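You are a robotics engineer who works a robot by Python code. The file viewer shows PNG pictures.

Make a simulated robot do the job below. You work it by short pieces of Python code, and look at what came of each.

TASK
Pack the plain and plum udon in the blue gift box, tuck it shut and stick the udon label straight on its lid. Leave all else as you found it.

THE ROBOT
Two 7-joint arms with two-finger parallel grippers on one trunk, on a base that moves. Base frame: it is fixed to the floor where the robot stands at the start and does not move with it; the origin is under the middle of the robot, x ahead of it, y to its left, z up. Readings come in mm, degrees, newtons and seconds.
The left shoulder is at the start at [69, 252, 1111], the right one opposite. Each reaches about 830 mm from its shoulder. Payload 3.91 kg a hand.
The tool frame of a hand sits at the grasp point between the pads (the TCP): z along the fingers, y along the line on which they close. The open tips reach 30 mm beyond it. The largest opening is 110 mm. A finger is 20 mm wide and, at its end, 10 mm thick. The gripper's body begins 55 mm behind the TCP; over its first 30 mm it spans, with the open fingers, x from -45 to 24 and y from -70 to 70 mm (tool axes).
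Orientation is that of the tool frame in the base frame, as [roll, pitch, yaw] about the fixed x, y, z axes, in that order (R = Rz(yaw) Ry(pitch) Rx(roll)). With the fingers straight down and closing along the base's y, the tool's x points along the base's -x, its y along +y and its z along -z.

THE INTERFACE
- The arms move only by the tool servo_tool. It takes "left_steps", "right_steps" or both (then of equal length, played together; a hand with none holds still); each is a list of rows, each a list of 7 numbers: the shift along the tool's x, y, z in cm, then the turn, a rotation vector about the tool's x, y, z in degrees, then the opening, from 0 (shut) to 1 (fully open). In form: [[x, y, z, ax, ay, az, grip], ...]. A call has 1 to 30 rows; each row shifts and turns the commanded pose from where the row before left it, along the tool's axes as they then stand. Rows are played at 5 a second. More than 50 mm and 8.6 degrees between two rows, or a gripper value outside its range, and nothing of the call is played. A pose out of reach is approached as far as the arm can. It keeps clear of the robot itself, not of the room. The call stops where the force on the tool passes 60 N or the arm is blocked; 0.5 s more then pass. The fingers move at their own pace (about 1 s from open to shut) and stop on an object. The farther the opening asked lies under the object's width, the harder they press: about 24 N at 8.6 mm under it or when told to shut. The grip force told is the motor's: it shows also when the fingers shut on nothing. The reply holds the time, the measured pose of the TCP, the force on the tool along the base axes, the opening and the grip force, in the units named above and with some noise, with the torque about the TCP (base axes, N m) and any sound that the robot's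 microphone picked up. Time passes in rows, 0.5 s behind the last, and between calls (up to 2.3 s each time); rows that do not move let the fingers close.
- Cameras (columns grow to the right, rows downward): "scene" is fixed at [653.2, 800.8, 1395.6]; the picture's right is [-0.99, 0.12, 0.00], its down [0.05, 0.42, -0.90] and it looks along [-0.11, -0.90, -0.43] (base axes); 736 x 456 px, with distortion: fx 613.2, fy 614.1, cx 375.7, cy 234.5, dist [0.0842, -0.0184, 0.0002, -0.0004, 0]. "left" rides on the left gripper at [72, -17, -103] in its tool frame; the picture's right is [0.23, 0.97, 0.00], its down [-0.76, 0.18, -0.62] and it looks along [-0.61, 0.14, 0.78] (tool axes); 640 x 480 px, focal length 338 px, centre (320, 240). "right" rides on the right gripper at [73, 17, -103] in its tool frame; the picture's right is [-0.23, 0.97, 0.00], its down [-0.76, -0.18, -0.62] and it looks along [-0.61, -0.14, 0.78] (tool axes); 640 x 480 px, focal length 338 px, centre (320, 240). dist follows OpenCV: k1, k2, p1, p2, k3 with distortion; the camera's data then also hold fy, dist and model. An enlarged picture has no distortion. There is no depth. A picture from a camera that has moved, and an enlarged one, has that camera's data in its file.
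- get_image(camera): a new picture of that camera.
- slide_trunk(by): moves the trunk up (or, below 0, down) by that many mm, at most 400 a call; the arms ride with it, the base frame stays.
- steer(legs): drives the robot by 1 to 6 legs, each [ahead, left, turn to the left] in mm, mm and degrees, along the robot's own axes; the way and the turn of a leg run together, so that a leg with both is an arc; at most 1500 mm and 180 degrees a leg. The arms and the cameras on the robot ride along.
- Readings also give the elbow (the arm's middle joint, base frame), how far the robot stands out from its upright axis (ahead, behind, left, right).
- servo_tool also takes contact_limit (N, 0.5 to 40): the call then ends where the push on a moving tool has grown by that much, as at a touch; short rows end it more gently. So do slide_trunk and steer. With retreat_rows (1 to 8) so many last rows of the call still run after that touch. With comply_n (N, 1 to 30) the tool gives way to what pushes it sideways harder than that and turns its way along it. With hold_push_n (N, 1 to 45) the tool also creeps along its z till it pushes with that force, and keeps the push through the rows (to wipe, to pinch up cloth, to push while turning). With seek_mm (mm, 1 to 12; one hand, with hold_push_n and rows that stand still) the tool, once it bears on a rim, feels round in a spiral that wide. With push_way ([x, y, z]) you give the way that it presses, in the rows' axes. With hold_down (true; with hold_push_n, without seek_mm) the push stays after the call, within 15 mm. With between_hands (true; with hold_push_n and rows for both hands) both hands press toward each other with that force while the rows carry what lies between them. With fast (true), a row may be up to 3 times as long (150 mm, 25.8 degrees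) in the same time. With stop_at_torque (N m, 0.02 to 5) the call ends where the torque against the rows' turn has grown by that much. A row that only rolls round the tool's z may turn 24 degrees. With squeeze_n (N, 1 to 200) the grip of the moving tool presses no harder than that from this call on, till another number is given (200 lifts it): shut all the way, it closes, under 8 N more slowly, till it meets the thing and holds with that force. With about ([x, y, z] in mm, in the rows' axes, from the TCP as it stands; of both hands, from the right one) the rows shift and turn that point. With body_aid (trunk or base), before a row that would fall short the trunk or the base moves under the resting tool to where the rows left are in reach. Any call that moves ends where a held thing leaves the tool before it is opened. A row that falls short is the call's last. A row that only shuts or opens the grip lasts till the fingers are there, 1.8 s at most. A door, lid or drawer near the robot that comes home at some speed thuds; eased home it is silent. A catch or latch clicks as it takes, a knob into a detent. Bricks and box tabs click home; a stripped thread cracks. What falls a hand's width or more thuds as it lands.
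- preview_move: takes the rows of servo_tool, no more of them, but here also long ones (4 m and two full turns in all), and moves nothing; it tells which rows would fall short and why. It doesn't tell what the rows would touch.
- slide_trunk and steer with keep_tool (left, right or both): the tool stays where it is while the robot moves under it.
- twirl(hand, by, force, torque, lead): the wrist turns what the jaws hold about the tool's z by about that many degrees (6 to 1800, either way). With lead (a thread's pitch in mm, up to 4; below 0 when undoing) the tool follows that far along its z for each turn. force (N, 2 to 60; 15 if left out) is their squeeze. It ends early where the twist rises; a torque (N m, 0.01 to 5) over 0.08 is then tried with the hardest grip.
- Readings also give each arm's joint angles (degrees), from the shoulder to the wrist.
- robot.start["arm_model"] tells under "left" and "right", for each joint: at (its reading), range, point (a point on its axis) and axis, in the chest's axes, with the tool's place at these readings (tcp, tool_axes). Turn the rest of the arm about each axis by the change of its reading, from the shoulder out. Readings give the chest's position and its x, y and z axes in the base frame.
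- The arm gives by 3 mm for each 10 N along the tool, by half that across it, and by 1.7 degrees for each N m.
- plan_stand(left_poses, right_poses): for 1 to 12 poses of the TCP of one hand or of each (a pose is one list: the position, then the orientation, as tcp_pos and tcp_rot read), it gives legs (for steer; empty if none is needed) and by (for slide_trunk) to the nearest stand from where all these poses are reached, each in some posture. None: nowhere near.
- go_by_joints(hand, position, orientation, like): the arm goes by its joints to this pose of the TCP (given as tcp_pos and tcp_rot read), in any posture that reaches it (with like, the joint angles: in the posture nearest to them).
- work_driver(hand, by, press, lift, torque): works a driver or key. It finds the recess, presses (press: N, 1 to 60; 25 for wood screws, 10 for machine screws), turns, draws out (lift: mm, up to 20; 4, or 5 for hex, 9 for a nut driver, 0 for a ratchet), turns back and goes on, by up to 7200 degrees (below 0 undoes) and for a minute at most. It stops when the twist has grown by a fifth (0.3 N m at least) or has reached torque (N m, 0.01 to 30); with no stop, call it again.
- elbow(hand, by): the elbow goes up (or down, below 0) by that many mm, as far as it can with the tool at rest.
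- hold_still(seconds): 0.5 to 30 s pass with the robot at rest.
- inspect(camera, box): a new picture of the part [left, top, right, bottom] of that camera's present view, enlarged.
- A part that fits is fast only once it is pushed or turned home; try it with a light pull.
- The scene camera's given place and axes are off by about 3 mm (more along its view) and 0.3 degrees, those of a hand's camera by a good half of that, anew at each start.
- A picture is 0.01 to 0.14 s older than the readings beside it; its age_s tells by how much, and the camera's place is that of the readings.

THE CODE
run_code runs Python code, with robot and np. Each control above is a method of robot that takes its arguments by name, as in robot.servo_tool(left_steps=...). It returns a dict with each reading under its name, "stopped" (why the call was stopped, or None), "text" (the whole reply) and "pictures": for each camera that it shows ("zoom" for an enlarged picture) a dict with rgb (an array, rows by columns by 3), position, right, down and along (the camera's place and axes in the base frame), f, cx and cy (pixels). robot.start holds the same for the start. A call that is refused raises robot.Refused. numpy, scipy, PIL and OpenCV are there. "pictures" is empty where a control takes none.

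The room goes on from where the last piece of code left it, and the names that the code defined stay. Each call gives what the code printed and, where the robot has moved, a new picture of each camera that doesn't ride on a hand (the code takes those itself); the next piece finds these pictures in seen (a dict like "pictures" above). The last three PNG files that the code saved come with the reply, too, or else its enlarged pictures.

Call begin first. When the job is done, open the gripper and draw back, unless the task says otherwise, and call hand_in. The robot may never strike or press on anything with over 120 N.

Request:
begin()

```text
The code runs in /workdir/runs/start0.
clock: 0.0
left_tcp_pos: [482.4, 248.7, 1165.6]
left_tcp_rot: [179.9, 0.1, -180.0]
left_ft_force: [0.2, -0.2, 0.6]
left_ft_torque: [0.05, -0.02, 0.01]
left_width: 109.7
left_finger_force: 0.2
left_joint angles: [141.2, 43.8, -78.2, 94.1, -70.4, 115.2, -123.6]
left_elbow: [310.4, 460.5, 1216.2]
right_tcp_pos: [416.0, -117.9, 1168.7]
right_tcp_rot: [-179.9, 0.0, -180.0]
right_ft_force: [-0.4, -0.2, 0.6]
right_ft_torque: [-0.02, 0.01, 0.03]
right_width: 109.6
right_finger_force: 0.1
right_joint angles: [136.9, 28.3, -67.6, 102.8, -65.5, 115.2, -96.7]
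right_elbow: [355.5, -384.6, 1217.3]
trunk travel left (down, up): [-375.0, 139.0]
robot x, y, heading: [-1.0, 2.7, 0.1]
stands out: [534.0, 300.0, 535.0, 457.0]
chest position: [50.9, -0.0, 1120.4]
chest axes: [[0.8749, 0.0, -0.4843], [0.0, 1.0, 0.0], [0.4843, 0.0, 0.8749]]
at 0 s; pictures: scene
```

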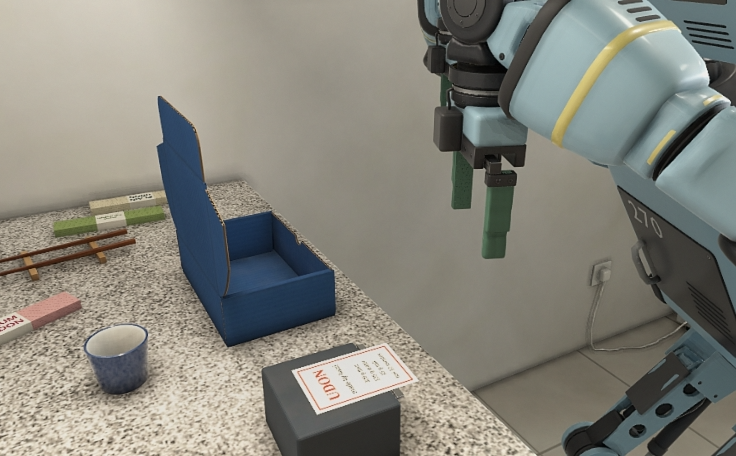

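```python
import numpy as np, cv2
from PIL import Image
print({k:(v if k not in('pictures','arm_model') else '...') for k,v in robot.start.items()})
print(robot.start['arm_model'])
def save(p,name):
    Image.fromarray(p['rgb']).save(name)
for c in ['left','right']:
    r=robot.get_image(camera=c)
    p=r['pictures'][c]
    save(p,c+'.png')
    print({k:v for k,v in p.items() if k!='rgb'})
p=robot.start['pictures']['scene']
print({k:v for k,v in p.items() if k!='rgb'})
r=robot.inspect(camera='scene',box=[0,80,400,400]); save(r['pictures']['zoom'],'z.png')
print({k:v for k,v in r['pictures']['zoom'].items() if k!='rgb'})
```

```text
{'stopped': None, 'text': 'clock: 0.0\nleft_tcp_pos: [482.4, 248.7, 1165.6]\nleft_tcp_rot: [179.9, 0.1, -180.0]\nleft_ft_force: [0.2, -0.2, 0.6]\nleft_ft_torque: [0.05, -0.02, 0.01]\nleft_width: 109.7\nleft_finger_force: 0.2\nleft_joint angles: [141.2, 43.8, -78.2, 94.1, -70.4, 115.2, -123.6]\nleft_elbow: [310.4, 460.5, 1216.2]\nright_tcp_pos: [416.0, -117.9, 1168.7]\nright_tcp_rot: [-179.9, 0.0, -180.0]\nright_ft_force: [-0.4, -0.2, 0.6]\nright_ft_torque: [-0.02, 0.01, 0.03]\nright_width: 109.6\nright_finger_force: 0.1\nright_joint angles: [136.9, 28.3, -67.6, 102.8, -65.5, 115.2, -96.7]\nright_elbow: [355.5, -384.6, 1217.3]\ntrunk travel left (down, up): [-375.0, 139.0]\nrobot x, y, heading: [-1.0, 2.7, 0.1]\nstands out: [534.0, 300.0, 535.0, 457.0]\nchest position: [50.9, -0.0, 1120.4]\nchest axes: [[0.8749, 0.0, -0.4843], [0.0, 1.0, 0.0], [0.4843, 0.0, 0.8749]]', 'clock': 0.0, 'left_tcp_pos': [482.4, 248.7, 1165.6], 'left_tcp_rot': [179.9, 0.1, -180.0], 'left_ft_force': [0.2, -0.2, 0.6], 'left_ft_torque': [0.05, -0.02, 0.01], 'left_width': 109.7, 'left_finger_force': 0.2, 'left_joint angles': [141.2, 43.8, -78.2, 94.1, -70.4, 115.2, -123.6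], 'left_elbow': [310.4, 460.5, 1216.2], 'right_tcp_pos': [416.0, -117.9, 1168.7], 'right_tcp_rot': [-179.9, 0.0, -180.0], 'right_ft_force': [-0.4, -0.2, 0.6], 'right_ft_torque': [-0.02, 0.01, 0.03], 'right_width': 109.6, 'right_finger_force': 0.1, 'right_joint angles': [136.9, 28.3, -67.6, 102.8, -65.5, 115.2, -96.7], 'right_elbow': [355.5, -384.6, 1217.3], 'trunk travel left (down, up)': [-375.0, 139.0], 'robot x, y, heading': [-1.0, 2.7, 0.1], 'stands out': [534.0, 300.0, 535.0, 457.0], 'chest position': [50.9, -0.0, 1120.4], 'chest axes': [[0.8749, 0.0, -0.4843], [0.0, 1.0, 0.0], [0.4843, 0.0, 0.8749]], 'pictures': '...', 'arm_model': '...'}
{'left': {'at': [141.23, 43.79, -78.18, 94.07, -70.4, 115.16, -123.57], 'range': [[-66.0, 170.0], [-23.0, 147.0], [-147.0, 147.0], [2.0, 144.0], [-164.0, 164.0], [-115.0, 115.0], [-172.0, 172.0]], 'point': [[20.0, 182.0, 0.0], [20.0, 252.0, 0.0], [65.1, 321.1, 56.2], [178.4, 461.1, 207.0], [215.2, 406.2, 285.7], [263.6, 248.7, 414.1], [290.3, 248.7, 366.0]], 'axis': [[0.0, -1.0, 0.0], [-0.7797, 0.0, 0.6261], [-0.452, -0.6921, -0.5628], [0.8519, -0.1479, -0.5023], [-0.2317, 0.7538, -0.6149], [0.7282, 0.5535, 0.4042], [-0.4853, 0.0, 0.8744]], 'slides': [False, False, False, False, False, False, False], 'tcp': [355.8, 248.8, 248.0], 'tool_axes': [[-0.8744, -0.0007, -0.4853], [-0.0006, 1.0, -0.0003], [0.4853, 0.0, -0.8744]]}, 'right': {'at': [136.92, 28.29, -67.58, 102.82, -65.52, 115.16, -96.71], 'range': [[-66.0, 170.0], [-23.0, 147.0], [-147.0, 147.0], [2.0, 144.0], [-164.0, 164.0], [-115.0, 115.0], [-172.0, 172.0]], 'point': [[20.0, -182.0, 0.0], [20.0, -252.0, 0.0], [80.1, -299.3, 64.2], [220.8, -385.3, 231.5], [227.4, -305.4, 295.7], [203.7, -117.6, 384.2], [230.3, -117.6, 336.0]], 'axis': [[0.0, -1.0, 0.0], [0.7304, 0.0, -0.683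], [0.6015, -0.4739, 0.6432], [-0.7986, -0.3359, 0.4994], [-0.1134, 0.8989, 0.4233], [-0.8688, 0.1169, -0.4811], [0.4844, 0.0, -0.8748]], 'slides': [False, False, False, False, False, False, False], 'tcp': [295.7, -117.6, 217.9], 'tool_axes': [[-0.8748, 0.0001, -0.4844], [0.0001, 1.0, 0.0001], [0.4844, 0.0, -0.8748]]}}
{'position': array([ 410.2,  232.1, 1269.2]), 'right': array([-2.279e-01,  9.737e-01,  1.000e-04]), 'down': array([0.7612, 0.1781, 0.6235]), 'along': array([ 0.6071,  0.1422, -0.7818]), 'f': 338.0, 'cx': 320.0, 'cy': 240.0, 'age_s': 0.026}
{'position': array([ 343.6, -100.6, 1270.6]), 'right': array([2.279e-01, 9.737e-01, 9.000e-04]), 'down': array([ 0.7612, -0.1788,  0.6233]), 'along': array([ 0.6071, -0.1415, -0.782 ]), 'f': 338.0, 'cx': 320.0, 'cy': 240.0, 'age_s': 0.041}
{'position': array([ 653.2,  800.8, 1395.6]), 'right': array([-0.9922,  0.1249,  0.    ]), 'down': array([ 0.0532,  0.4226, -0.9048]), 'along': array([-0.113 , -0.8977, -0.4259]), 'f': 613.2, 'cx': 375.7, 'cy': 234.5, 'fy': 614.1, 'dist': array([ 0.0842, -0.0184,  0.0002, -0.0004,  0.    ]), 'model': 'radial', 'age_s': 0.087}
{'position': array([ 653.2,  800.8, 1395.6]), 'right': array([-0.9922,  0.1249,  0.    ]), 'down': array([ 0.0532,  0.4226, -0.9048]), 'along': array([-0.113 , -0.8977, -0.4259]), 'f': 876.9, 'cx': 537.5, 'cy': 219.4, 'age_s': 0.087}
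at 0 s; pictures: left.png, right.png, z.png
```

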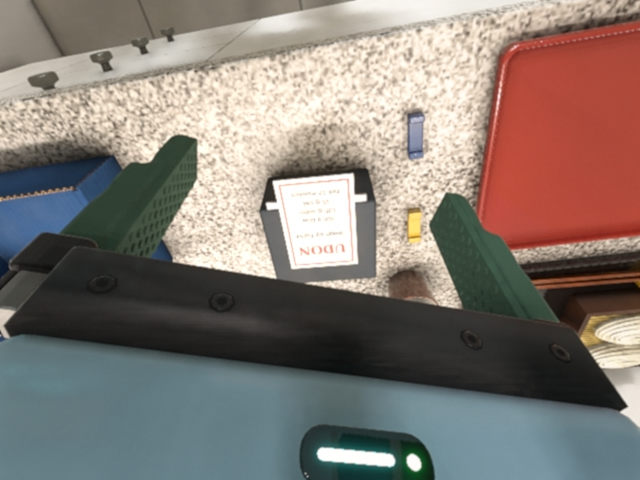

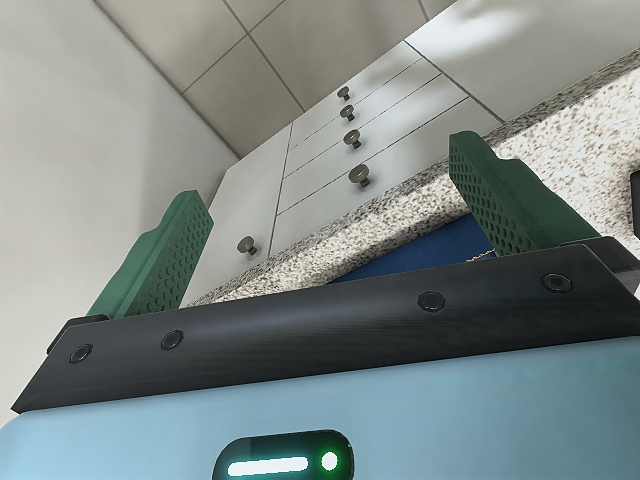

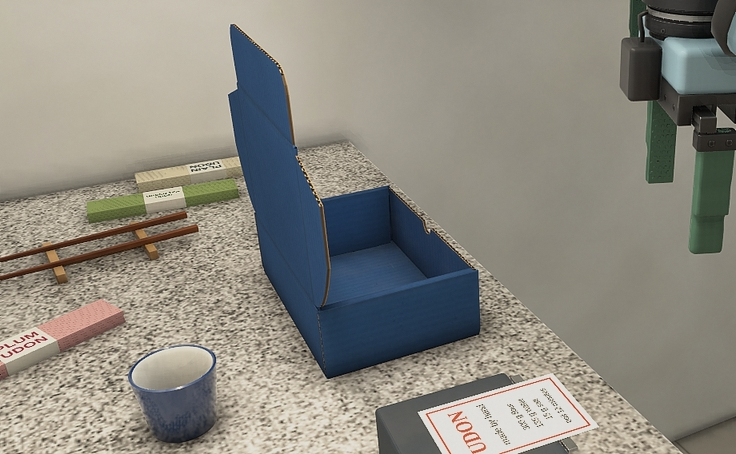

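```python
def zoom(cam,box,name):
    r=robot.inspect(camera=cam,box=box); p=r['pictures']['zoom']; save(p,name); return p
z1=zoom('scene',[120,80,360,360],'z1.png')
z2=zoom('scene',[240,320,440,456],'z2.png')
z3=zoom('scene',[0,170,200,360],'z3.png')
```

```text
at 0 s; pictures: z1.png, z2.png, z3.png
```

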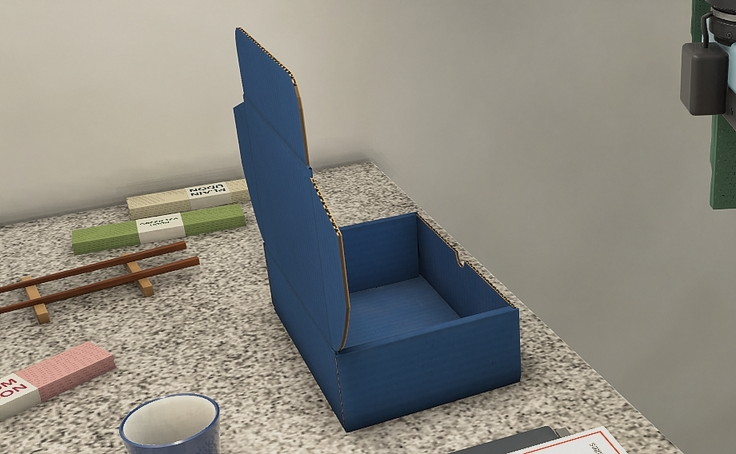

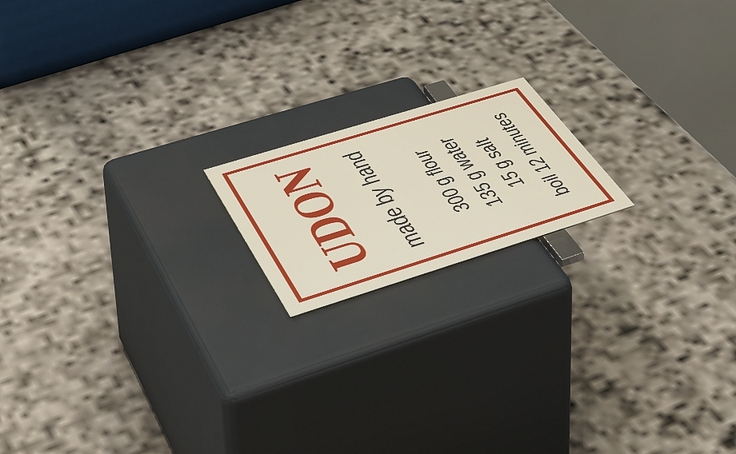

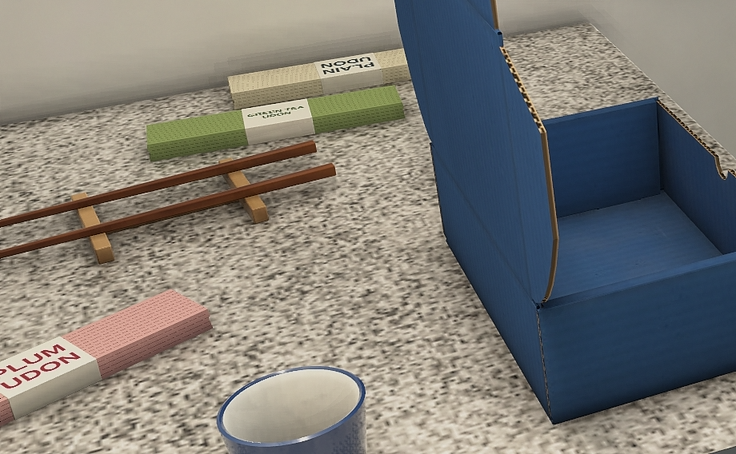

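```python
from scipy.spatial.transform import Rotation as Rot
np.set_printoptions(precision=1,suppress=True,linewidth=160)
def ray(p,u,v):
    fy=p.get('fy',p['f'])
    if 'dist' in p:
        K=np.array([[p['f'],0,p['cx']],[0,fy,p['cy']],[0,0,1]])
        x,y=cv2.undistortPoints(np.array([[[u,v]]],float),K,np.array(p['dist']))[0,0]
    else:
        x,y=(u-p['cx'])/p['f'],(v-p['cy'])/fy
    d=x*np.array(p['right'])+y*np.array(p['down'])+np.array(p['along'])
    return np.array(p['position'],float),d/np.linalg.norm(d)
def onz(p,u,v,z):
    o,d=ray(p,u,v); return o+d*(z-o[2])/d[2]
def onplane(p,u,v,P,n):
    o,d=ray(p,u,v); return o+d*((np.array(P)-o)@n)/(d@n)
def tri(*obs):
    A=np.zeros((3,3));b=np.zeros(3);rs=[]
    for p,u,v in obs:
        o,d=ray(p,u,v);M=np.eye(3)-np.outer(d,d);A+=M;b+=M@o;rs.append((o,M))
    X=np.linalg.solve(A,b)
    return X,np.array([np.linalg.norm(M@(X-o)) for o,M in rs])
def proj(p,X):
    X=np.atleast_2d(np.array(X,float))-np.array(p['position'])
    c=np.stack([X@np.array(p['right']),X@np.array(p['down']),X@np.array(p['along'])],1)
    x,y=c[:,0]/c[:,2],c[:,1]/c[:,2]
    if 'dist' in p:
        k1,k2,p1,p2,k3=p['dist'];r2=x*x+y*y;s=1+k1*r2+k2*r2**2+k3*r2**3
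        x,y=x*s+2*p1*x*y+p2*(r2+2*x*x),y*s+p1*(r2+2*y*y)+2*p2*x*y
    return np.stack([p['f']*x+p['cx'],p.get('fy',p['f'])*y+p['cy']],1)
def pic(cam,name=None):
    global last
    r=robot.get_image(camera=cam);p=r['pictures'][cam]
    if name: save(p,name)
    return p
L0=pic('left');R0=pic('right');S0=pic('scene')
for a,b in [((273,180),(525,78)),((354,173),(634,205)),((358,264),(290,317)),((291,269),(204,169))]:
    print(tri((L0,*a),(z2,*b)))
print(tri((L0,115,156),(z1,520,382)), tri((L0,76,187),(z1,518,309)))
print(robot.get_image(camera='left').keys())
```

```text
(array([569. , 224.7, 985.9]), array([1., 1.]))
(array([545. , 296.3, 986.4]), array([0.6, 0.6]))
(array([652.1, 333.4, 987.1]), array([1., 1.]))
(array([676.6, 261.3, 986.9]), array([1.5, 1.5]))
(array([618.9,  46.9, 914.4]), array([1.9, 1.9])) (array([618.2,  44.2, 986.3]), array([1.7, 1.7]))
dict_keys(['stopped', 'text', 'taken', 'pictures'])
at 0 s; pictures: none, as the robot has not moved
```

```python
Z=912
for n,(u,v) in dict(box_BL=(346,431),box_FL=(520,382),box_BR=(275,308)).items(): print(n,onz(z1,u,v,Z))
for n,(u,v) in dict(top_BL=(337,352),top_FL=(518,309),top_FR=(417,212),notch=(461,262)).items(): print(n,onz(z1,u,v,986))
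print('edge',onz(S0,247,181,Z),onz(S0,540,455,Z),onz(L0,0,101,Z),onz(L0,600,2,Z), 'back',onz(S0,0,220,Z))
for n,(u,v) in dict(plain_far=(229,77),plain_2=(410,50),green_far=(148,125),green_near=(400,87),plum_near=(190,296),plum_c=(40,365)).items(): print(n,onz(z3,u,v,Z+18))
print('cup',onz(S0,122,380,Z),'chop',onz(z3,325,160,Z+20),onz(z3,0,235,Z+20))
```

```text
box_BL [764.  101.7 912. ]
box_FL [617.6  45.8 912. ]
box_BR [ 854.4 -122.4  912. ]
top_BL [763.7  99.7 986. ]
top_FL [617.3  46.6 986. ]
top_FR [ 708.7 -178.5  986. ]
notch [664.5 -52.1 986. ]
edge [ 778.1 -536.2  912. ] [422.3 336.9 912. ] [585.6 -61.3 912. ] [375.8 473.  912. ] back [1222.6 -371.4  912. ]
plain_far [1070.3 -400.6  930. ]
plain_2 [ 932.3 -445.6  930. ]
green_far [1104.2 -306.5  930. ]
green_near [ 925.6 -360.7  930. ]
plum_near [992.3 -33.4 930. ]
plum_c [1053.    35.9  930. ]
cup [883.1 154.8 912. ] chop [ 953.3 -220.   932. ] [1139.3 -127.5  932. ]
at 0 s; pictures: none, as the robot has not moved
```

```python
state=dict(robot.start)
def upd(r):
    global state
    for k,v in r.items():
        if k not in('pictures',): state[k]=v
    return r
def pose(h):
    return np.array(state[h+'_tcp_pos'],float),Rot.from_euler('xyz',state[h+'_tcp_rot'],degrees=True).as_matrix()
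TH=22.0
def Rz(a): return Rot.from_euler('z',a,degrees=True).as_matrix()
def Ry(a): return Rot.from_euler('y',a,degrees=True).as_matrix()
def Rx(a): return Rot.from_euler('x',a,degrees=True).as_matrix()
def W(u,w,z): return Rz(TH)@np.array([u,w,z],float)
def T(X): return np.array(X,float)@Rz(TH)
DOWN=np.diag([-1.,1,-1])
def RT(yaw=0,tilt=0,roll=0):
    # table-frame orientation: yaw about z, tilt>0 points fingers ahead
    return Rz(TH+yaw)@Ry(-tilt)@Rx(roll)@DOWN
def eul(R): return Rot.from_matrix(R).as_euler('xyz',degrees=True).tolist()
grip={'left':1.0,'right':1.0}
def interp(P0,R0,P1,R1,n):
    rv=Rot.from_matrix(R0.T@R1).as_rotvec()
    return [(P0+(P1-P0)*i/n,R0@Rot.from_rotvec(rv*i/n).as_matrix()) for i in range(1,n+1)]
def nrows(P0,R0,P1,R1,step,astep):
    a=np.degrees(Rot.from_matrix(R0.T@R1).magnitude())
    return max(1,int(np.ceil(np.linalg.norm(P1-P0)/step)),int(np.ceil(a/astep)))
def torows(P,R,poses,g):
    rows=[]
    for i,(P1,R1) in enumerate(poses):
        gi=g[i] if hasattr(g,'__len__') else g
        rows.append([*(R.T@(P1-P)/10),*np.degrees(Rot.from_matrix(R.T@R1).as_rotvec()),gi]);P,R=P1,R1
    return [[float(x) for x in r] for r in rows]
def show(h=None):
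    for k in ([h] if h else ['left','right']):
        P,R=pose(k)
        Rt=Rz(TH).T@R
        print(k,'T',T(P),'z',np.round(Rt[:,2],2).tolist(),'y',np.round(Rt[:,1],2).tolist(),'F',T(state[k+'_ft_force']),'w',state[k+'_width'],'gf',state[k+'_finger_force'],'elb',T(state[k+'_elbow']),'J',np.round(state[k+'_joint angles']).tolist())
def extra(r):
    keys=('clock','left_','right_','trunk travel','robot x','stands out','chest ')
    t=[l for l in r['text'].split('\n') if not l.startswith(keys)]
    if t or r['stopped']: print('  >>',r['stopped'],t)
def path(h,wps,g=None,step=35,astep=7,hold=0,quiet=False,**kw):
    P,R=pose(h);P0,R0=P,R;poses=[]
    if g is None:g=grip[h]
    grip[h]=g
    for P1,R1 in wps:
        P1=P if P1 is None else np.array(P1,float);R1=R if R1 is None else R1
        poses+=interp(P,R,P1,R1,nrows(P,R,P1,R1,step,astep));P,R=P1,R1
    poses+=[poses[-1]]*hold
    rows=torows(P0,R0,poses,g)
    for i in range(0,len(rows),30):
        r=upd(robot.servo_tool(**{h+'_steps':rows[i:i+30]},**kw));extra(r)
        if r['stopped']:break
    if not quiet: show(h)
    return r
def move(h,P=None,R=None,**kw): return path(h,[(P,R)],**kw)
def setgrip(h,g,n=1,**kw):
    grip[h]=g
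    r=upd(robot.servo_tool(**{h+'_steps':[[0,0,0,0,0,0,g]]*n},**kw));extra(r);show(h);return r
def preview(h,wps):
    P,R=pose(h)
    rows=torows(P,R,[(np.array(a,float),b) for a,b in wps],grip[h])
    print(robot.preview_move(**{h+'_steps':rows})['text'])
def base():
    x,y,hd=state['robot x, y, heading'];print('base T',T([x,y,0])[:2],'hd',hd-TH,'trunk',state['trunk travel left (down, up)'],'out',state['stands out'],'chest',T(state['chest position']))
r=upd(robot.slide_trunk(by=120));extra(r);show();base()
r=upd(robot.steer(legs=[[0,0,22]]));extra(r);show();base()
L1=pic('left','left.png');R1=pic('right','right.png')
```

```text
left T [ 543.4   48.9 1282.7] z [-0.01, 0.0, -1.0] y [0.37, 0.93, -0.0] F [ 0.1  0.3 -0.8] w 109.7 gf 0.1 elb [ 420.9  298.6 1338.6] J [121.0, 39.0, -78.0, 83.0, -77.0, 115.0, -131.0]
right T [ 344.2 -265.2 1286.6] z [-0.01, 0.01, -1.0] y [0.37, 0.93, 0.0] F [ 0.5  1.1 -0.9] w 109.6 gf 0.1 elb [ 152.1 -465.2 1338.5] J [118.0, 26.0, -70.0, 94.0, -72.0, 115.0, -106.0]
base T [0.2 2.8] hd -21.9 trunk [-495.0, 19.0] out [539.0, 280.0, 512.0, 448.0] chest [   2.    -1.7 1246.9]
left T [ 482.1  248.6 1285.9] z [-0.0, -0.0, -1.0] y [-0.0, 1.0, -0.0] F [-0.2 -0.1 -0.3] w 109.7 gf 0.1 elb [ 279.9  436.3 1337.7] J [121.0, 39.0, -78.0, 83.0, -77.0, 115.0, -131.0]
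right T [ 417.5 -117.8 1288.2] z [-0.0, -0.0, -1.0] y [-0.0, 1.0, -0.0] F [ 0.6 -0.4  0.3] w 109.6 gf 0.0 elb [ 315.5 -373.6 1334.5] J [118.0, 26.0, -70.0, 94.0, -72.0, 115.0, -105.0]
base T [ 0.5 -3.8] hd -0.1999999999999993 trunk [-495.0, 20.0] out [536.0, 280.0, 512.0, 449.0] chest [   0.7   -0.8 1245.7]
at 4 s; pictures: scene, left.png, right.png
```

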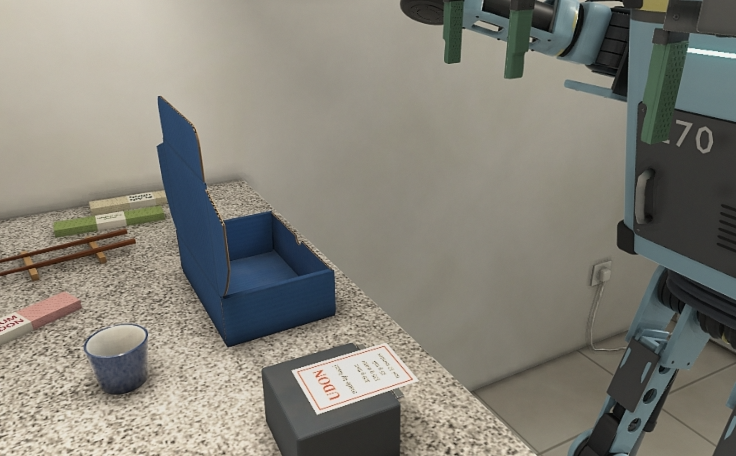

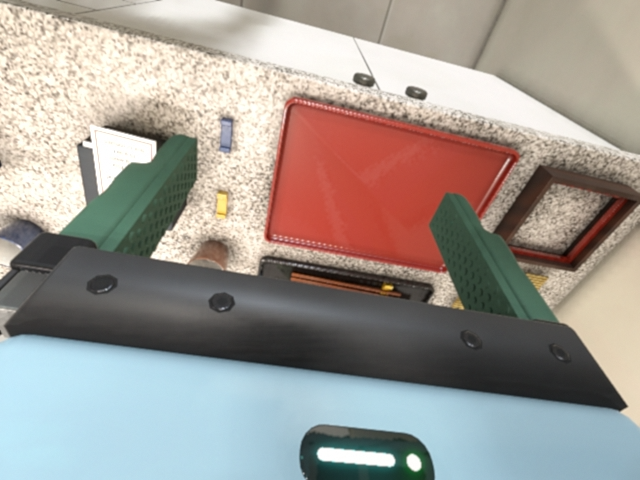

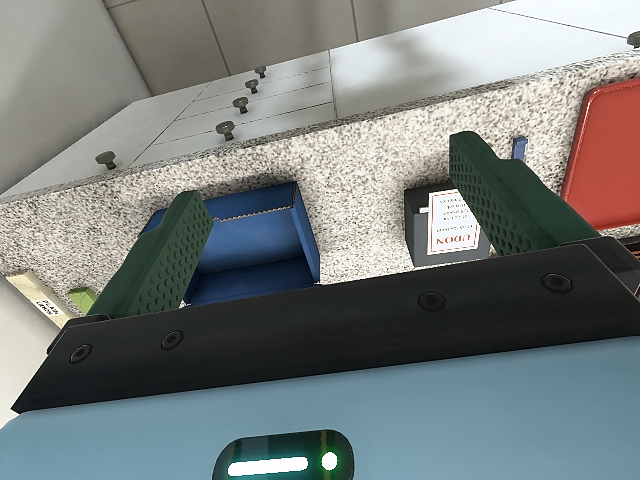

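```python
move('right',W(470,-220,1330),RT(0,30))
move('left',W(520,150,1330),RT(0,28))
L2=pic('left','left.png');R2=pic('right','right.png')
```

```text
>> None ["right joints allow a turn about the tool's z of: [290.0, -50.0]"]
right T [ 467.3 -219.1 1329.8] z [0.5, 0.0, -0.87] y [-0.0, 1.0, 0.0] F [-0.1 -0.3 -0.2] w 109.6 gf 0.1 elb [ 247.5 -467.2 1361. ] J [129.0, 45.0, -79.0, 106.0, -89.0, 100.0, -120.0]
  >> None ["left joints allow a turn about the tool's z of: [50.0, -290.0]"]
left T [ 520.9  150.1 1329.1] z [0.47, -0.0, -0.88] y [-0.0, 1.0, -0.0] F [-0.8 -0.3 -0.4] w 109.7 gf 0.1 elb [ 281.7  397.8 1385.7] J [130.0, 31.0, -84.0, 90.0, -90.0, 95.0, -121.0]
at 7 s; pictures: scene, left.png, right.png
```

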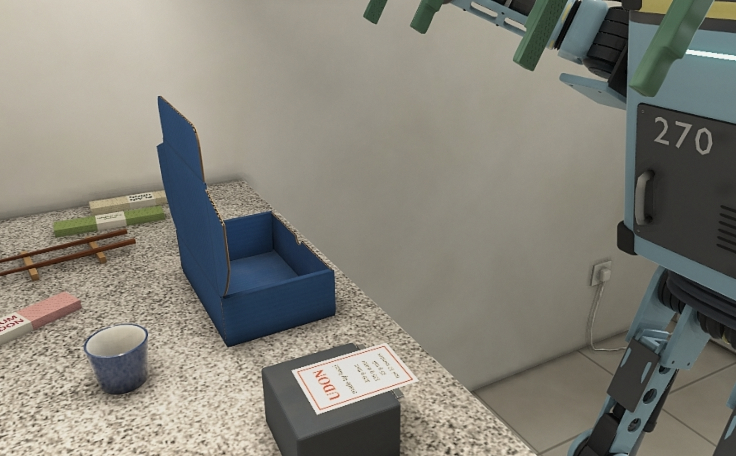

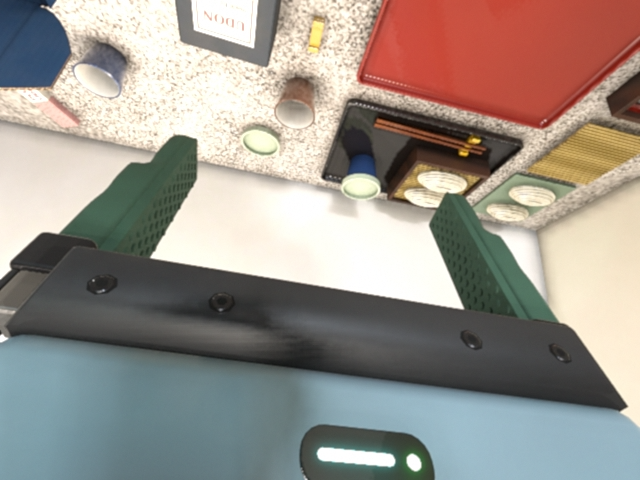

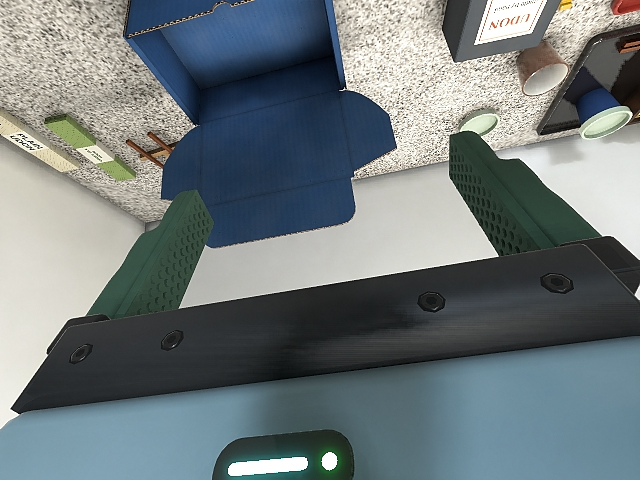

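```python
move('right',W(500,-300,1330),RT(0,17))
R3=pic('right','right.png')
zr1=zoom('right',[150,30,470,270],'z1.png')
zr2=zoom('right',[0,60,240,240],'z2.png')
```

```text
>> None ["right joints allow a turn about the tool's z of: [310.0, -30.0]"]
right T [ 500.  -299.3 1330.4] z [0.29, 0.0, -0.96] y [0.0, 1.0, 0.0] F [-0.6 -0.9 -0.1] w 109.6 gf 0.1 elb [ 240.4 -473.5 1359.1] J [128.0, 47.0, -81.0, 87.0, -84.0, 106.0, -138.0]
at 9 s; pictures: scene, right.png, z1.png, z2.png
```

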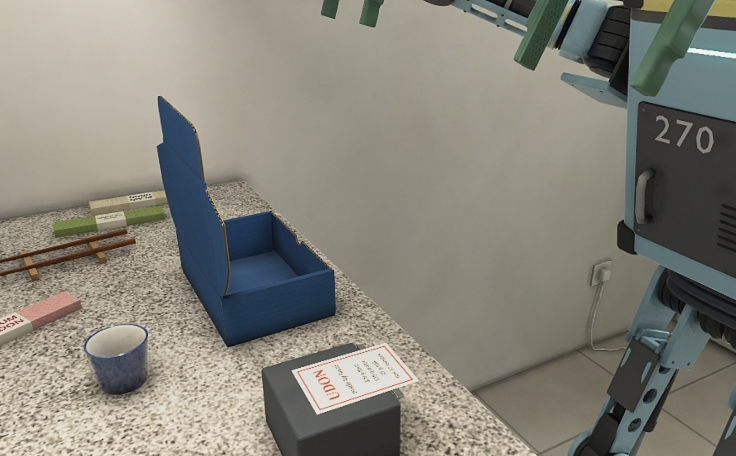

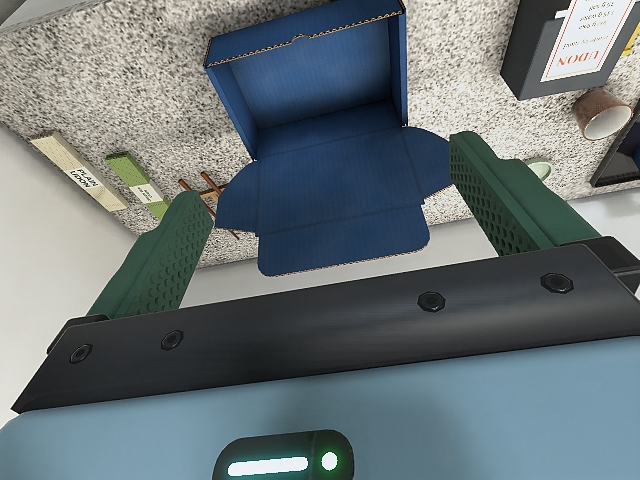

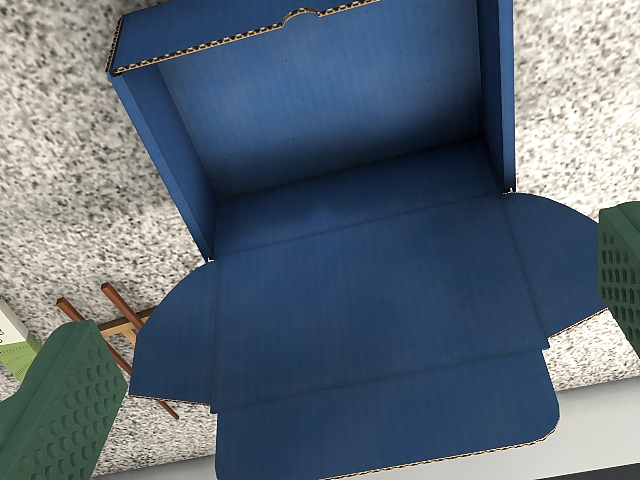

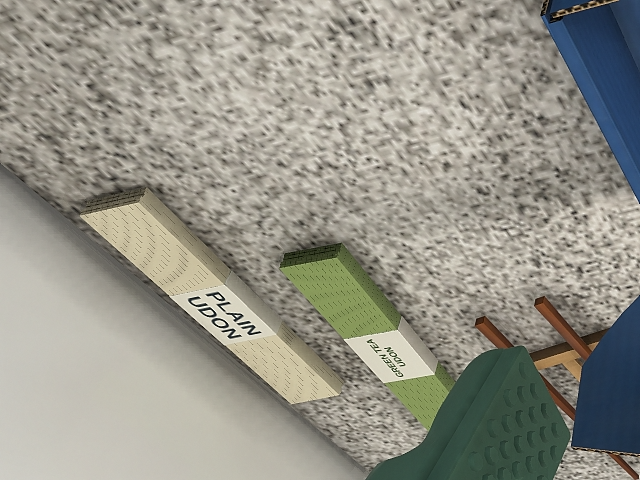

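```python
def tt(*o):
    X,e=tri(*o);return T(X),e
print('topFR',tt((zr1,107,72),(z1,417,212)))
print('hingeL',tt((zr1,513,191),(z1,337,352)))
print('lidR',tt((zr1,211,413),(z1,234,108)))
print('lidL',tt((zr1,548,348),(z1,311,170)))
print('notch',tt((zr1,301,10),(z1,461,264)))
print('floor FR',tt((R3,227,62),(z1,419,276)))
print('plain far corner',tt((zr2,342,385),(z3,229,77)),tt((zr2,290,404),(z3,229,77)))
print('green near',tt((zr2,281,267),(z3,400,87)))
zs1=zoom('scene',[140,85,260,225],'z1.png')
zs2=zoom('scene',[170,195,350,355],'z2.png')
zs3=zoom('scene',[40,170,260,250],'z3.png')
```

```text
topFR (array([ 588.9, -440.8,  983.3]), array([2.3, 2.3]))
hingeL (array([ 746.1, -194.7,  986.1]), array([1., 1.]))
lidR (array([ 758.2, -433. , 1126.7]), array([4., 4.]))
lidL (array([ 747. , -205. , 1137.2]), array([2.1, 2.1]))
notch (array([ 589.6, -316.8,  974.1]), array([0.6, 0.6]))
floor FR (array([ 607.9, -421.9,  926. ]), array([12.6, 12.6]))
plain far corner (array([ 839.8, -749.9,  932.3]), array([6.6, 6.6])) (array([ 842.8, -798.7,  923.6]), array([3.5, 3.5]))
green near (array([ 722. , -706.9,  923.8]), array([4.6, 4.6]))
at 9 s; pictures: z1.png, z2.png, z3.png
```

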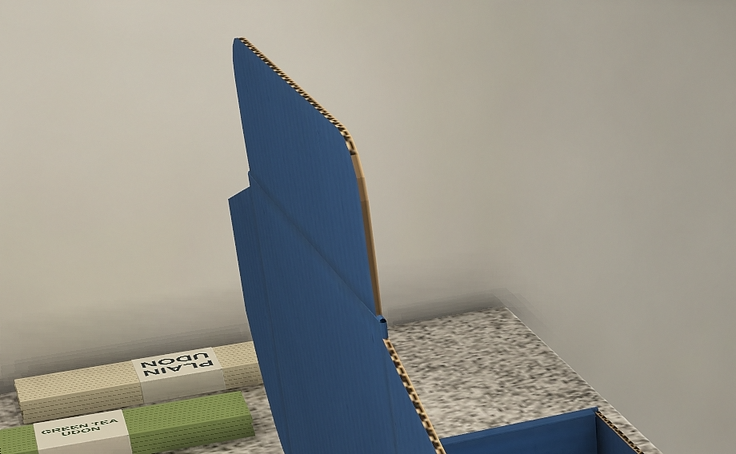

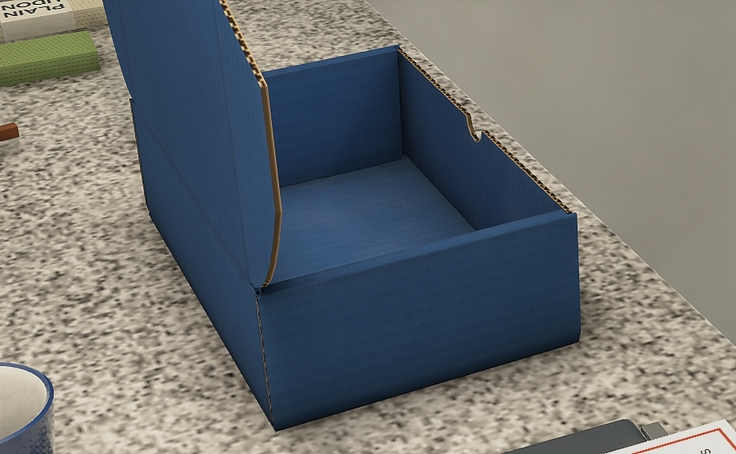

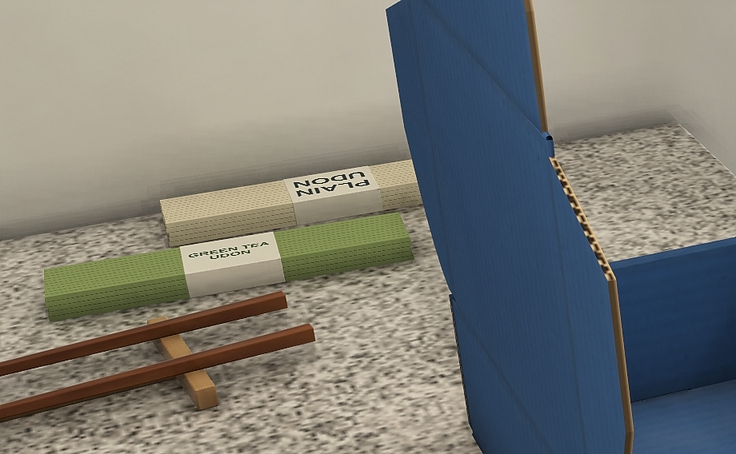

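```python
print('wall',T(onz(R0,238,158,0)),T(onz(R0,95,0,0)),T(onz(S0,475,390,0)),T(onz(S0,660,322,0)),T(onz(R1,133,101,0)),T(onz(R1,92,0,0)))
print('counter end',T(onz(zr2,0,160,912)),T(onz(zr2,365,478,912)),T(onz(zs3,680,124,912)),T(onz(zs3,0,239,912)))
print('plain',[T(onz(zr2,u,v,930)) for u,v in [(80,214),(137,201),(336,395),(290,404)]])
print('green',[T(onz(zr2,u,v,930)) for u,v in [(279,268),(337,256)]],[T(onz(zs3,u,v,930)) for u,v in [(44,268),(46,293),(400,212),(409,234)]])
print('plain',[T(onz(zs3,u,v,930)) for u,v in [(160,199),(166,222)]])
print('back wall',T(onz(R2,147,220,912)),T(onz(R2,360,177,912)),T(onz(L2,200,162,912)),T(onz(L2,538,230,912)))
print('plum',[T(onz(z3,u,v,930)) for u,v in [(176,290),(207,307),(0,353),(0,392)]],[T(onz(L2,u,v,930)) for u,v in [(79,122),(65,127)]])
print('cup',tt((S0,115,340),(L2,97,80)))
```

```text
wall [ 573.8 -831.2    0. ] [ -58.4 -826.2    0. ] [-225.  -822.6    0. ] [-1139.8  -805.2     0. ] [ 569.8 -914.     0. ] [ 245.7 -864.5    0. ]
counter end [ 621.1 -817.1  912. ] [ 963.7 -825.1  912. ] [ 525.1 -798.4  912. ] [ 928.9 -804.1  912. ]
plain [array([ 655.1, -788.7,  930. ]), array([ 656.1, -749.5,  930. ]), array([ 842.3, -756.7,  930. ]), array([ 841.3, -796. ,  930. ])]
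green [array([ 723.1, -707.9,  930. ]), array([ 724.5, -666.2,  930. ])] [array([ 909.9, -700.2,  930. ]), array([ 911.6, -664.2,  930. ]), array([ 725.5, -687.4,  930. ]), array([ 728., -652.,  930.])]
plain [array([ 843. , -775.5,  930. ]), array([ 844.4, -736.8,  930. ])]
back wall [1118.3 -806.4  912. ] [1122.5 -195.5  912. ] [1140.9  -70.   912. ] [1127.6  854.   912. ]
plum [array([ 914.4, -414.7,  930. ]), array([ 900. , -383.5,  930. ]), array([1009.5, -386.4,  930. ]), array([1009.6, -341.6,  930. ])] [array([1058.3, -304.5,  930. ]), array([1087.2, -344.6,  930. ])]
cup (array([ 875.8, -186.6,  970.9]), array([0.7, 0.7]))
at 9 s; pictures: none, as the robot has not moved
```

```python
print(state['chest axes'],state['chest position'])
# gripper plate in tool frame from own camera
def cam_tool(h,p):
    P,R=pose(h);q=dict(p)
    q['position']=R.T@(np.array(p['position'])-P)
    for k in('right','down','along'):q[k]=R.T@np.array(p[k])
    return q
q=cam_tool('right',R3)
print([onplane(q,u,v,[24,0,0],[1,0,0]) for u,v in [(12,410),(70,325),(582,245),(639,300)]])
print('finger',[onplane(q,u,v,[10,0,0],[1,0,0]) for u,v in [(195,191),(176,198),(450,137),(472,132),(497,158),(517,159),(590,238)]])
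move('right',W(400,-200,1250),RT(0,0))
move('left',W(450,150,1280),RT(-80,35))
L3=pic('left','left.png')
zs=zoom('scene',[400,0,736,210],'z1.png')
```

```text
[[0.9064, 0.3682, -0.2069], [-0.3763, 0.9265, -0.0001], [0.1917, 0.0779, 0.9784]] [-0.2, -0.6, 1246.7]
[array([ 24. , -49.7, -75.7]), array([ 24. , -50.1, -57.2]), array([ 24.,  54., -58.]), array([ 24. ,  54.5, -70.8])]
finger [array([ 10. , -52.9,  25.7]), array([ 10. , -61. ,  22.8]), array([10. , 56. , 25.4]), array([10. , 64.5, 25.7]), array([10. , 64.5,  2.1]), array([10. , 69.5, -1.1]), array([ 10. ,  67.6, -42.5])]
  >> None ["right joints allow a turn about the tool's z of: [310.0, -60.0]"]
right T [ 401.3 -201.8 1249.2] z [0.0, -0.0, -1.0] y [-0.0, 1.0, -0.0] F [0.2 0.  0.2] w 109.6 gf 0.0 elb [ 252.2 -460.3 1362.2] J [130.0, 44.0, -90.0, 106.0, -65.0, 102.0, -115.0]
  >> None ['left hand out of reach, approached as far as the arm can: row 10 (row 10: joint 7 at its end (1 is at the shoulder); short by 8.0 mm and 7.0 degrees)', "left joints allow a turn about the tool's z of: [0.0, -340.0]"]
left T [ 469.6  153.5 1292.1] z [0.28, -0.47, -0.84] y [0.84, 0.54, -0.02] F [-0.4 -0.4 -0.2] w 109.7 gf 0.0 elb [ 308.7  419.2 1223.2] J [93.0, 33.0, -38.0, 102.0, -91.0, 104.0, -172.0]
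at 13 s; pictures: scene, left.png, z1.png
```

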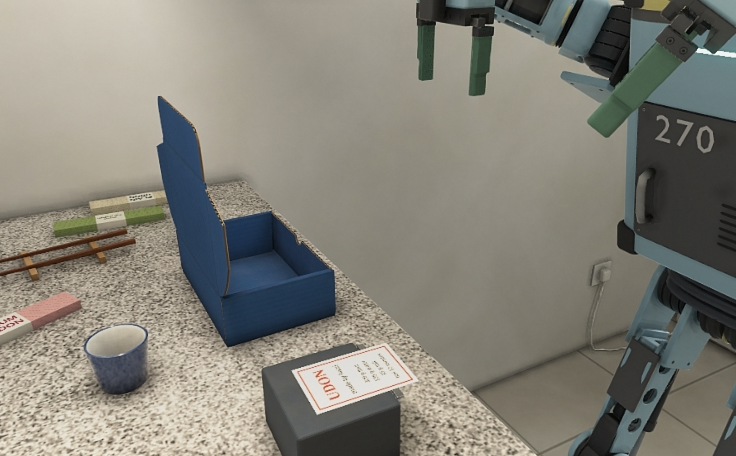

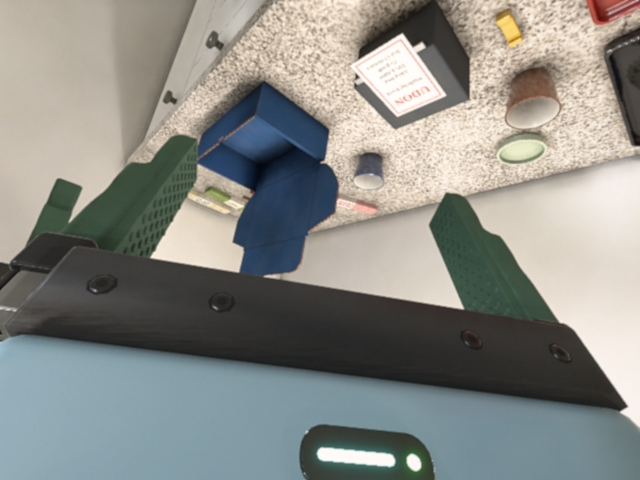

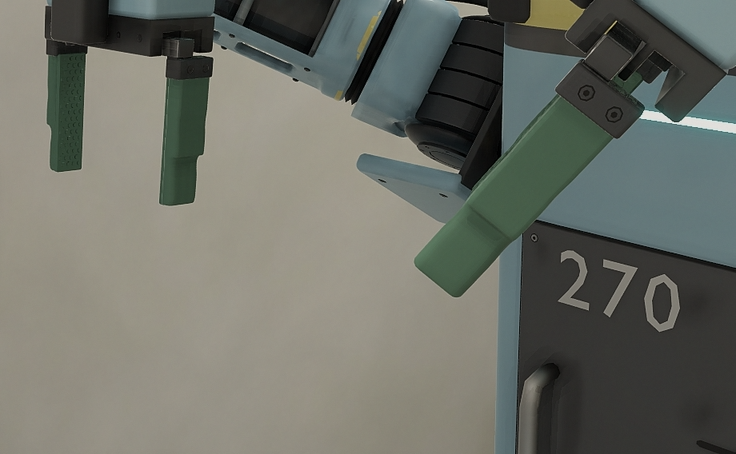

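```python
AM=robot.start['arm_model']
def chest():
    return np.array(state['chest position'],float),np.array(state['chest axes'],float).T
def fk(h,q,ch=None):
    m=AM[h];C,A=ch if ch is not None else chest()
    R=np.eye(3);t=np.zeros(3);pts=[]
    for i in range(7):
        p=np.array(m['point'][i]);a=np.array(m['axis'][i]);a=a/np.linalg.norm(a)
        pts.append(R@p+t)
        Ri=Rot.from_rotvec(a*np.radians(q[i]-m['at'][i])).as_matrix()
        t=R@(p-Ri@p)+t;R=R@Ri
    P=R@np.array(m['tcp'])+t
    return C+A@P,A@R@np.array(m['tool_axes']).T,[C+A@x for x in pts]
for h in('left','right'):
    P,R,pts=fk(h,state[h+'_joint angles']);P0,R0_=pose(h)
    print(h,P-P0,np.degrees(Rot.from_matrix(R.T@R0_).magnitude()),pts[3]-state[h+'_elbow'],[T(x) for x in pts])
move('left',W(430,200,1280),RT(0,0))
move('right',W(380,-200,1250),RT(0,-35))
Rb=pic('right','right.png')
base()
```

```text
left [-0.4 -1.2  0.7] 0.11246780949213722 [-2.5 -0.3  1. ] [array([  18.3,  181.6, 1243.1]), array([  18.1,  251.6, 1243.1]), array([ 100.5,  306.7, 1230.9]), array([ 306.2,  419.8, 1224.2]), array([ 359.5,  371.7, 1297.8]), array([ 415.2,  241.9, 1451.7]), array([ 430.7,  216. , 1405.7])]
right [-0.1 -0.7 -0.2] 0.07258390329047966 [-0.6 -0.8 -0. ] [array([  19. , -182.4, 1243.1]), array([  19.1, -252.5, 1243.1]), array([  82.8, -321.7, 1276.6]), array([ 249.9, -461.6, 1364.3]), array([ 313.9, -388.3, 1397.2]), array([ 399.8, -202.9, 1441.1]), array([ 399.8, -202.8, 1386. ])]
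  >> None ["left joints allow a turn about the tool's z of: [50.0, -310.0]"]
left T [ 429.2  198.2 1282.2] z [-0.0, 0.0, -1.0] y [0.0, 1.0, 0.0] F [-0.1  0.4  0.3] w 109.7 gf 0.1 elb [ 266.3  438.  1373.1] J [132.0, 39.0, -88.0, 96.0, -65.0, 107.0, -119.0]
  >> None ["right joints allow a turn about the tool's z of: [320.0, -50.0]"]
right T [ 378.9 -196.9 1247.3] z [-0.58, 0.0, -0.82] y [0.0, 1.0, 0.0] F [-0.5 -0.7 -0.1] w 109.6 gf 0.1 elb [ 275.5 -418.  1383.3] J [132.0, 35.0, -107.0, 89.0, -36.0, 112.0, -123.0]
base T [ 0.4 -3.7] hd -0.1999999999999993 trunk [-495.0, 20.0] out [551.0, 280.0, 506.0, 495.0] chest [   0.4    0.5 1246.9]
at 17 s; pictures: scene, right.png
```

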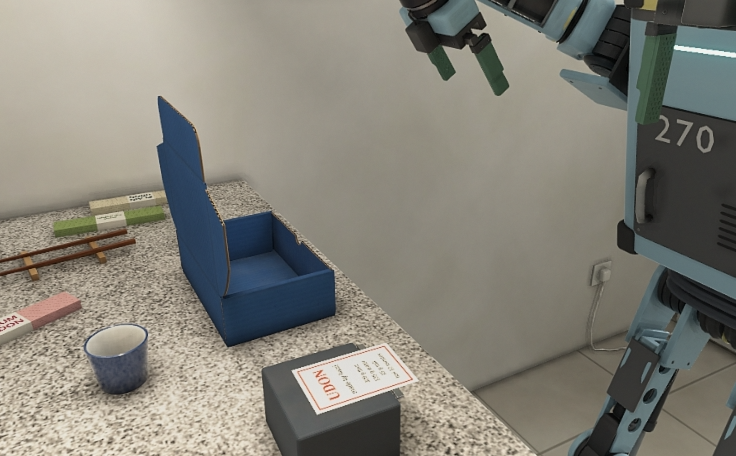

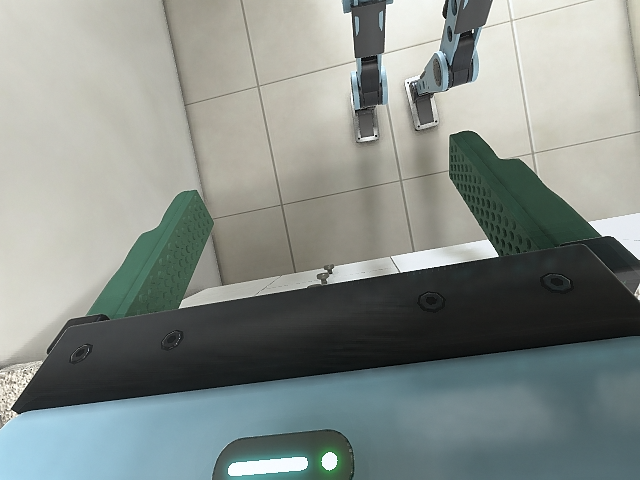

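```python
print('feet',T(onz(Rb,368,142,0)),T(onz(Rb,428,129,0)),'wall',T(onz(Rb,200,180,0)),T(onz(Rb,163,0,0)),'cab',T(onz(Rb,221,286,0)),T(onz(Rb,500,238,0)))
move('right',W(400,-200,1250),RT(0,0))
preview('right',[(W(600,-450,1200),RT(0,0))])
def P6(P,R): return [*map(float,P),*eul(R)]
print(robot.plan_stand(right_poses=[P6(W(750,-770,945),RT(0,15))])['text'])
print(robot.plan_stand(right_poses=[P6(W(990,-362,945),RT(24,30))])['text'])
```

```text
feet [ 100.5 -113.8    0. ] [101.6 118.7   0. ] wall [ 103.6 -832.5   -0. ] [-649.  -831.1    0. ] cab [ 565.  -836.8    0. ] [565.1 311.6   0. ]
  >> None ["right joints allow a turn about the tool's z of: [310.0, -60.0]"]
right T [ 401.3 -200.3 1249.4] z [0.0, -0.0, -1.0] y [0.0, 1.0, -0.0] F [ 0.4 -0.3 -0.6] w 109.6 gf 0.0 elb [ 234.  -455.8 1401.7] J [142.0, 43.0, -105.0, 107.0, -59.0, 94.0, -118.0]
right hand would fall short: row 1 (row 1: joint 7 at its end (1 is at the shoulder); short by 21.0 mm and 0.0 degrees; another posture of the arm reaches the last pose; with body_aid the robot looks for a place from which the rows are in reach)
legs: [[225.0, -225.0, 0.0]]
by: -100.0
legs: [[300.0, 0.0, 0.0], [0.0, 0.0, 15.0]]
by: -100.0
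at 19 s; pictures: scene
```

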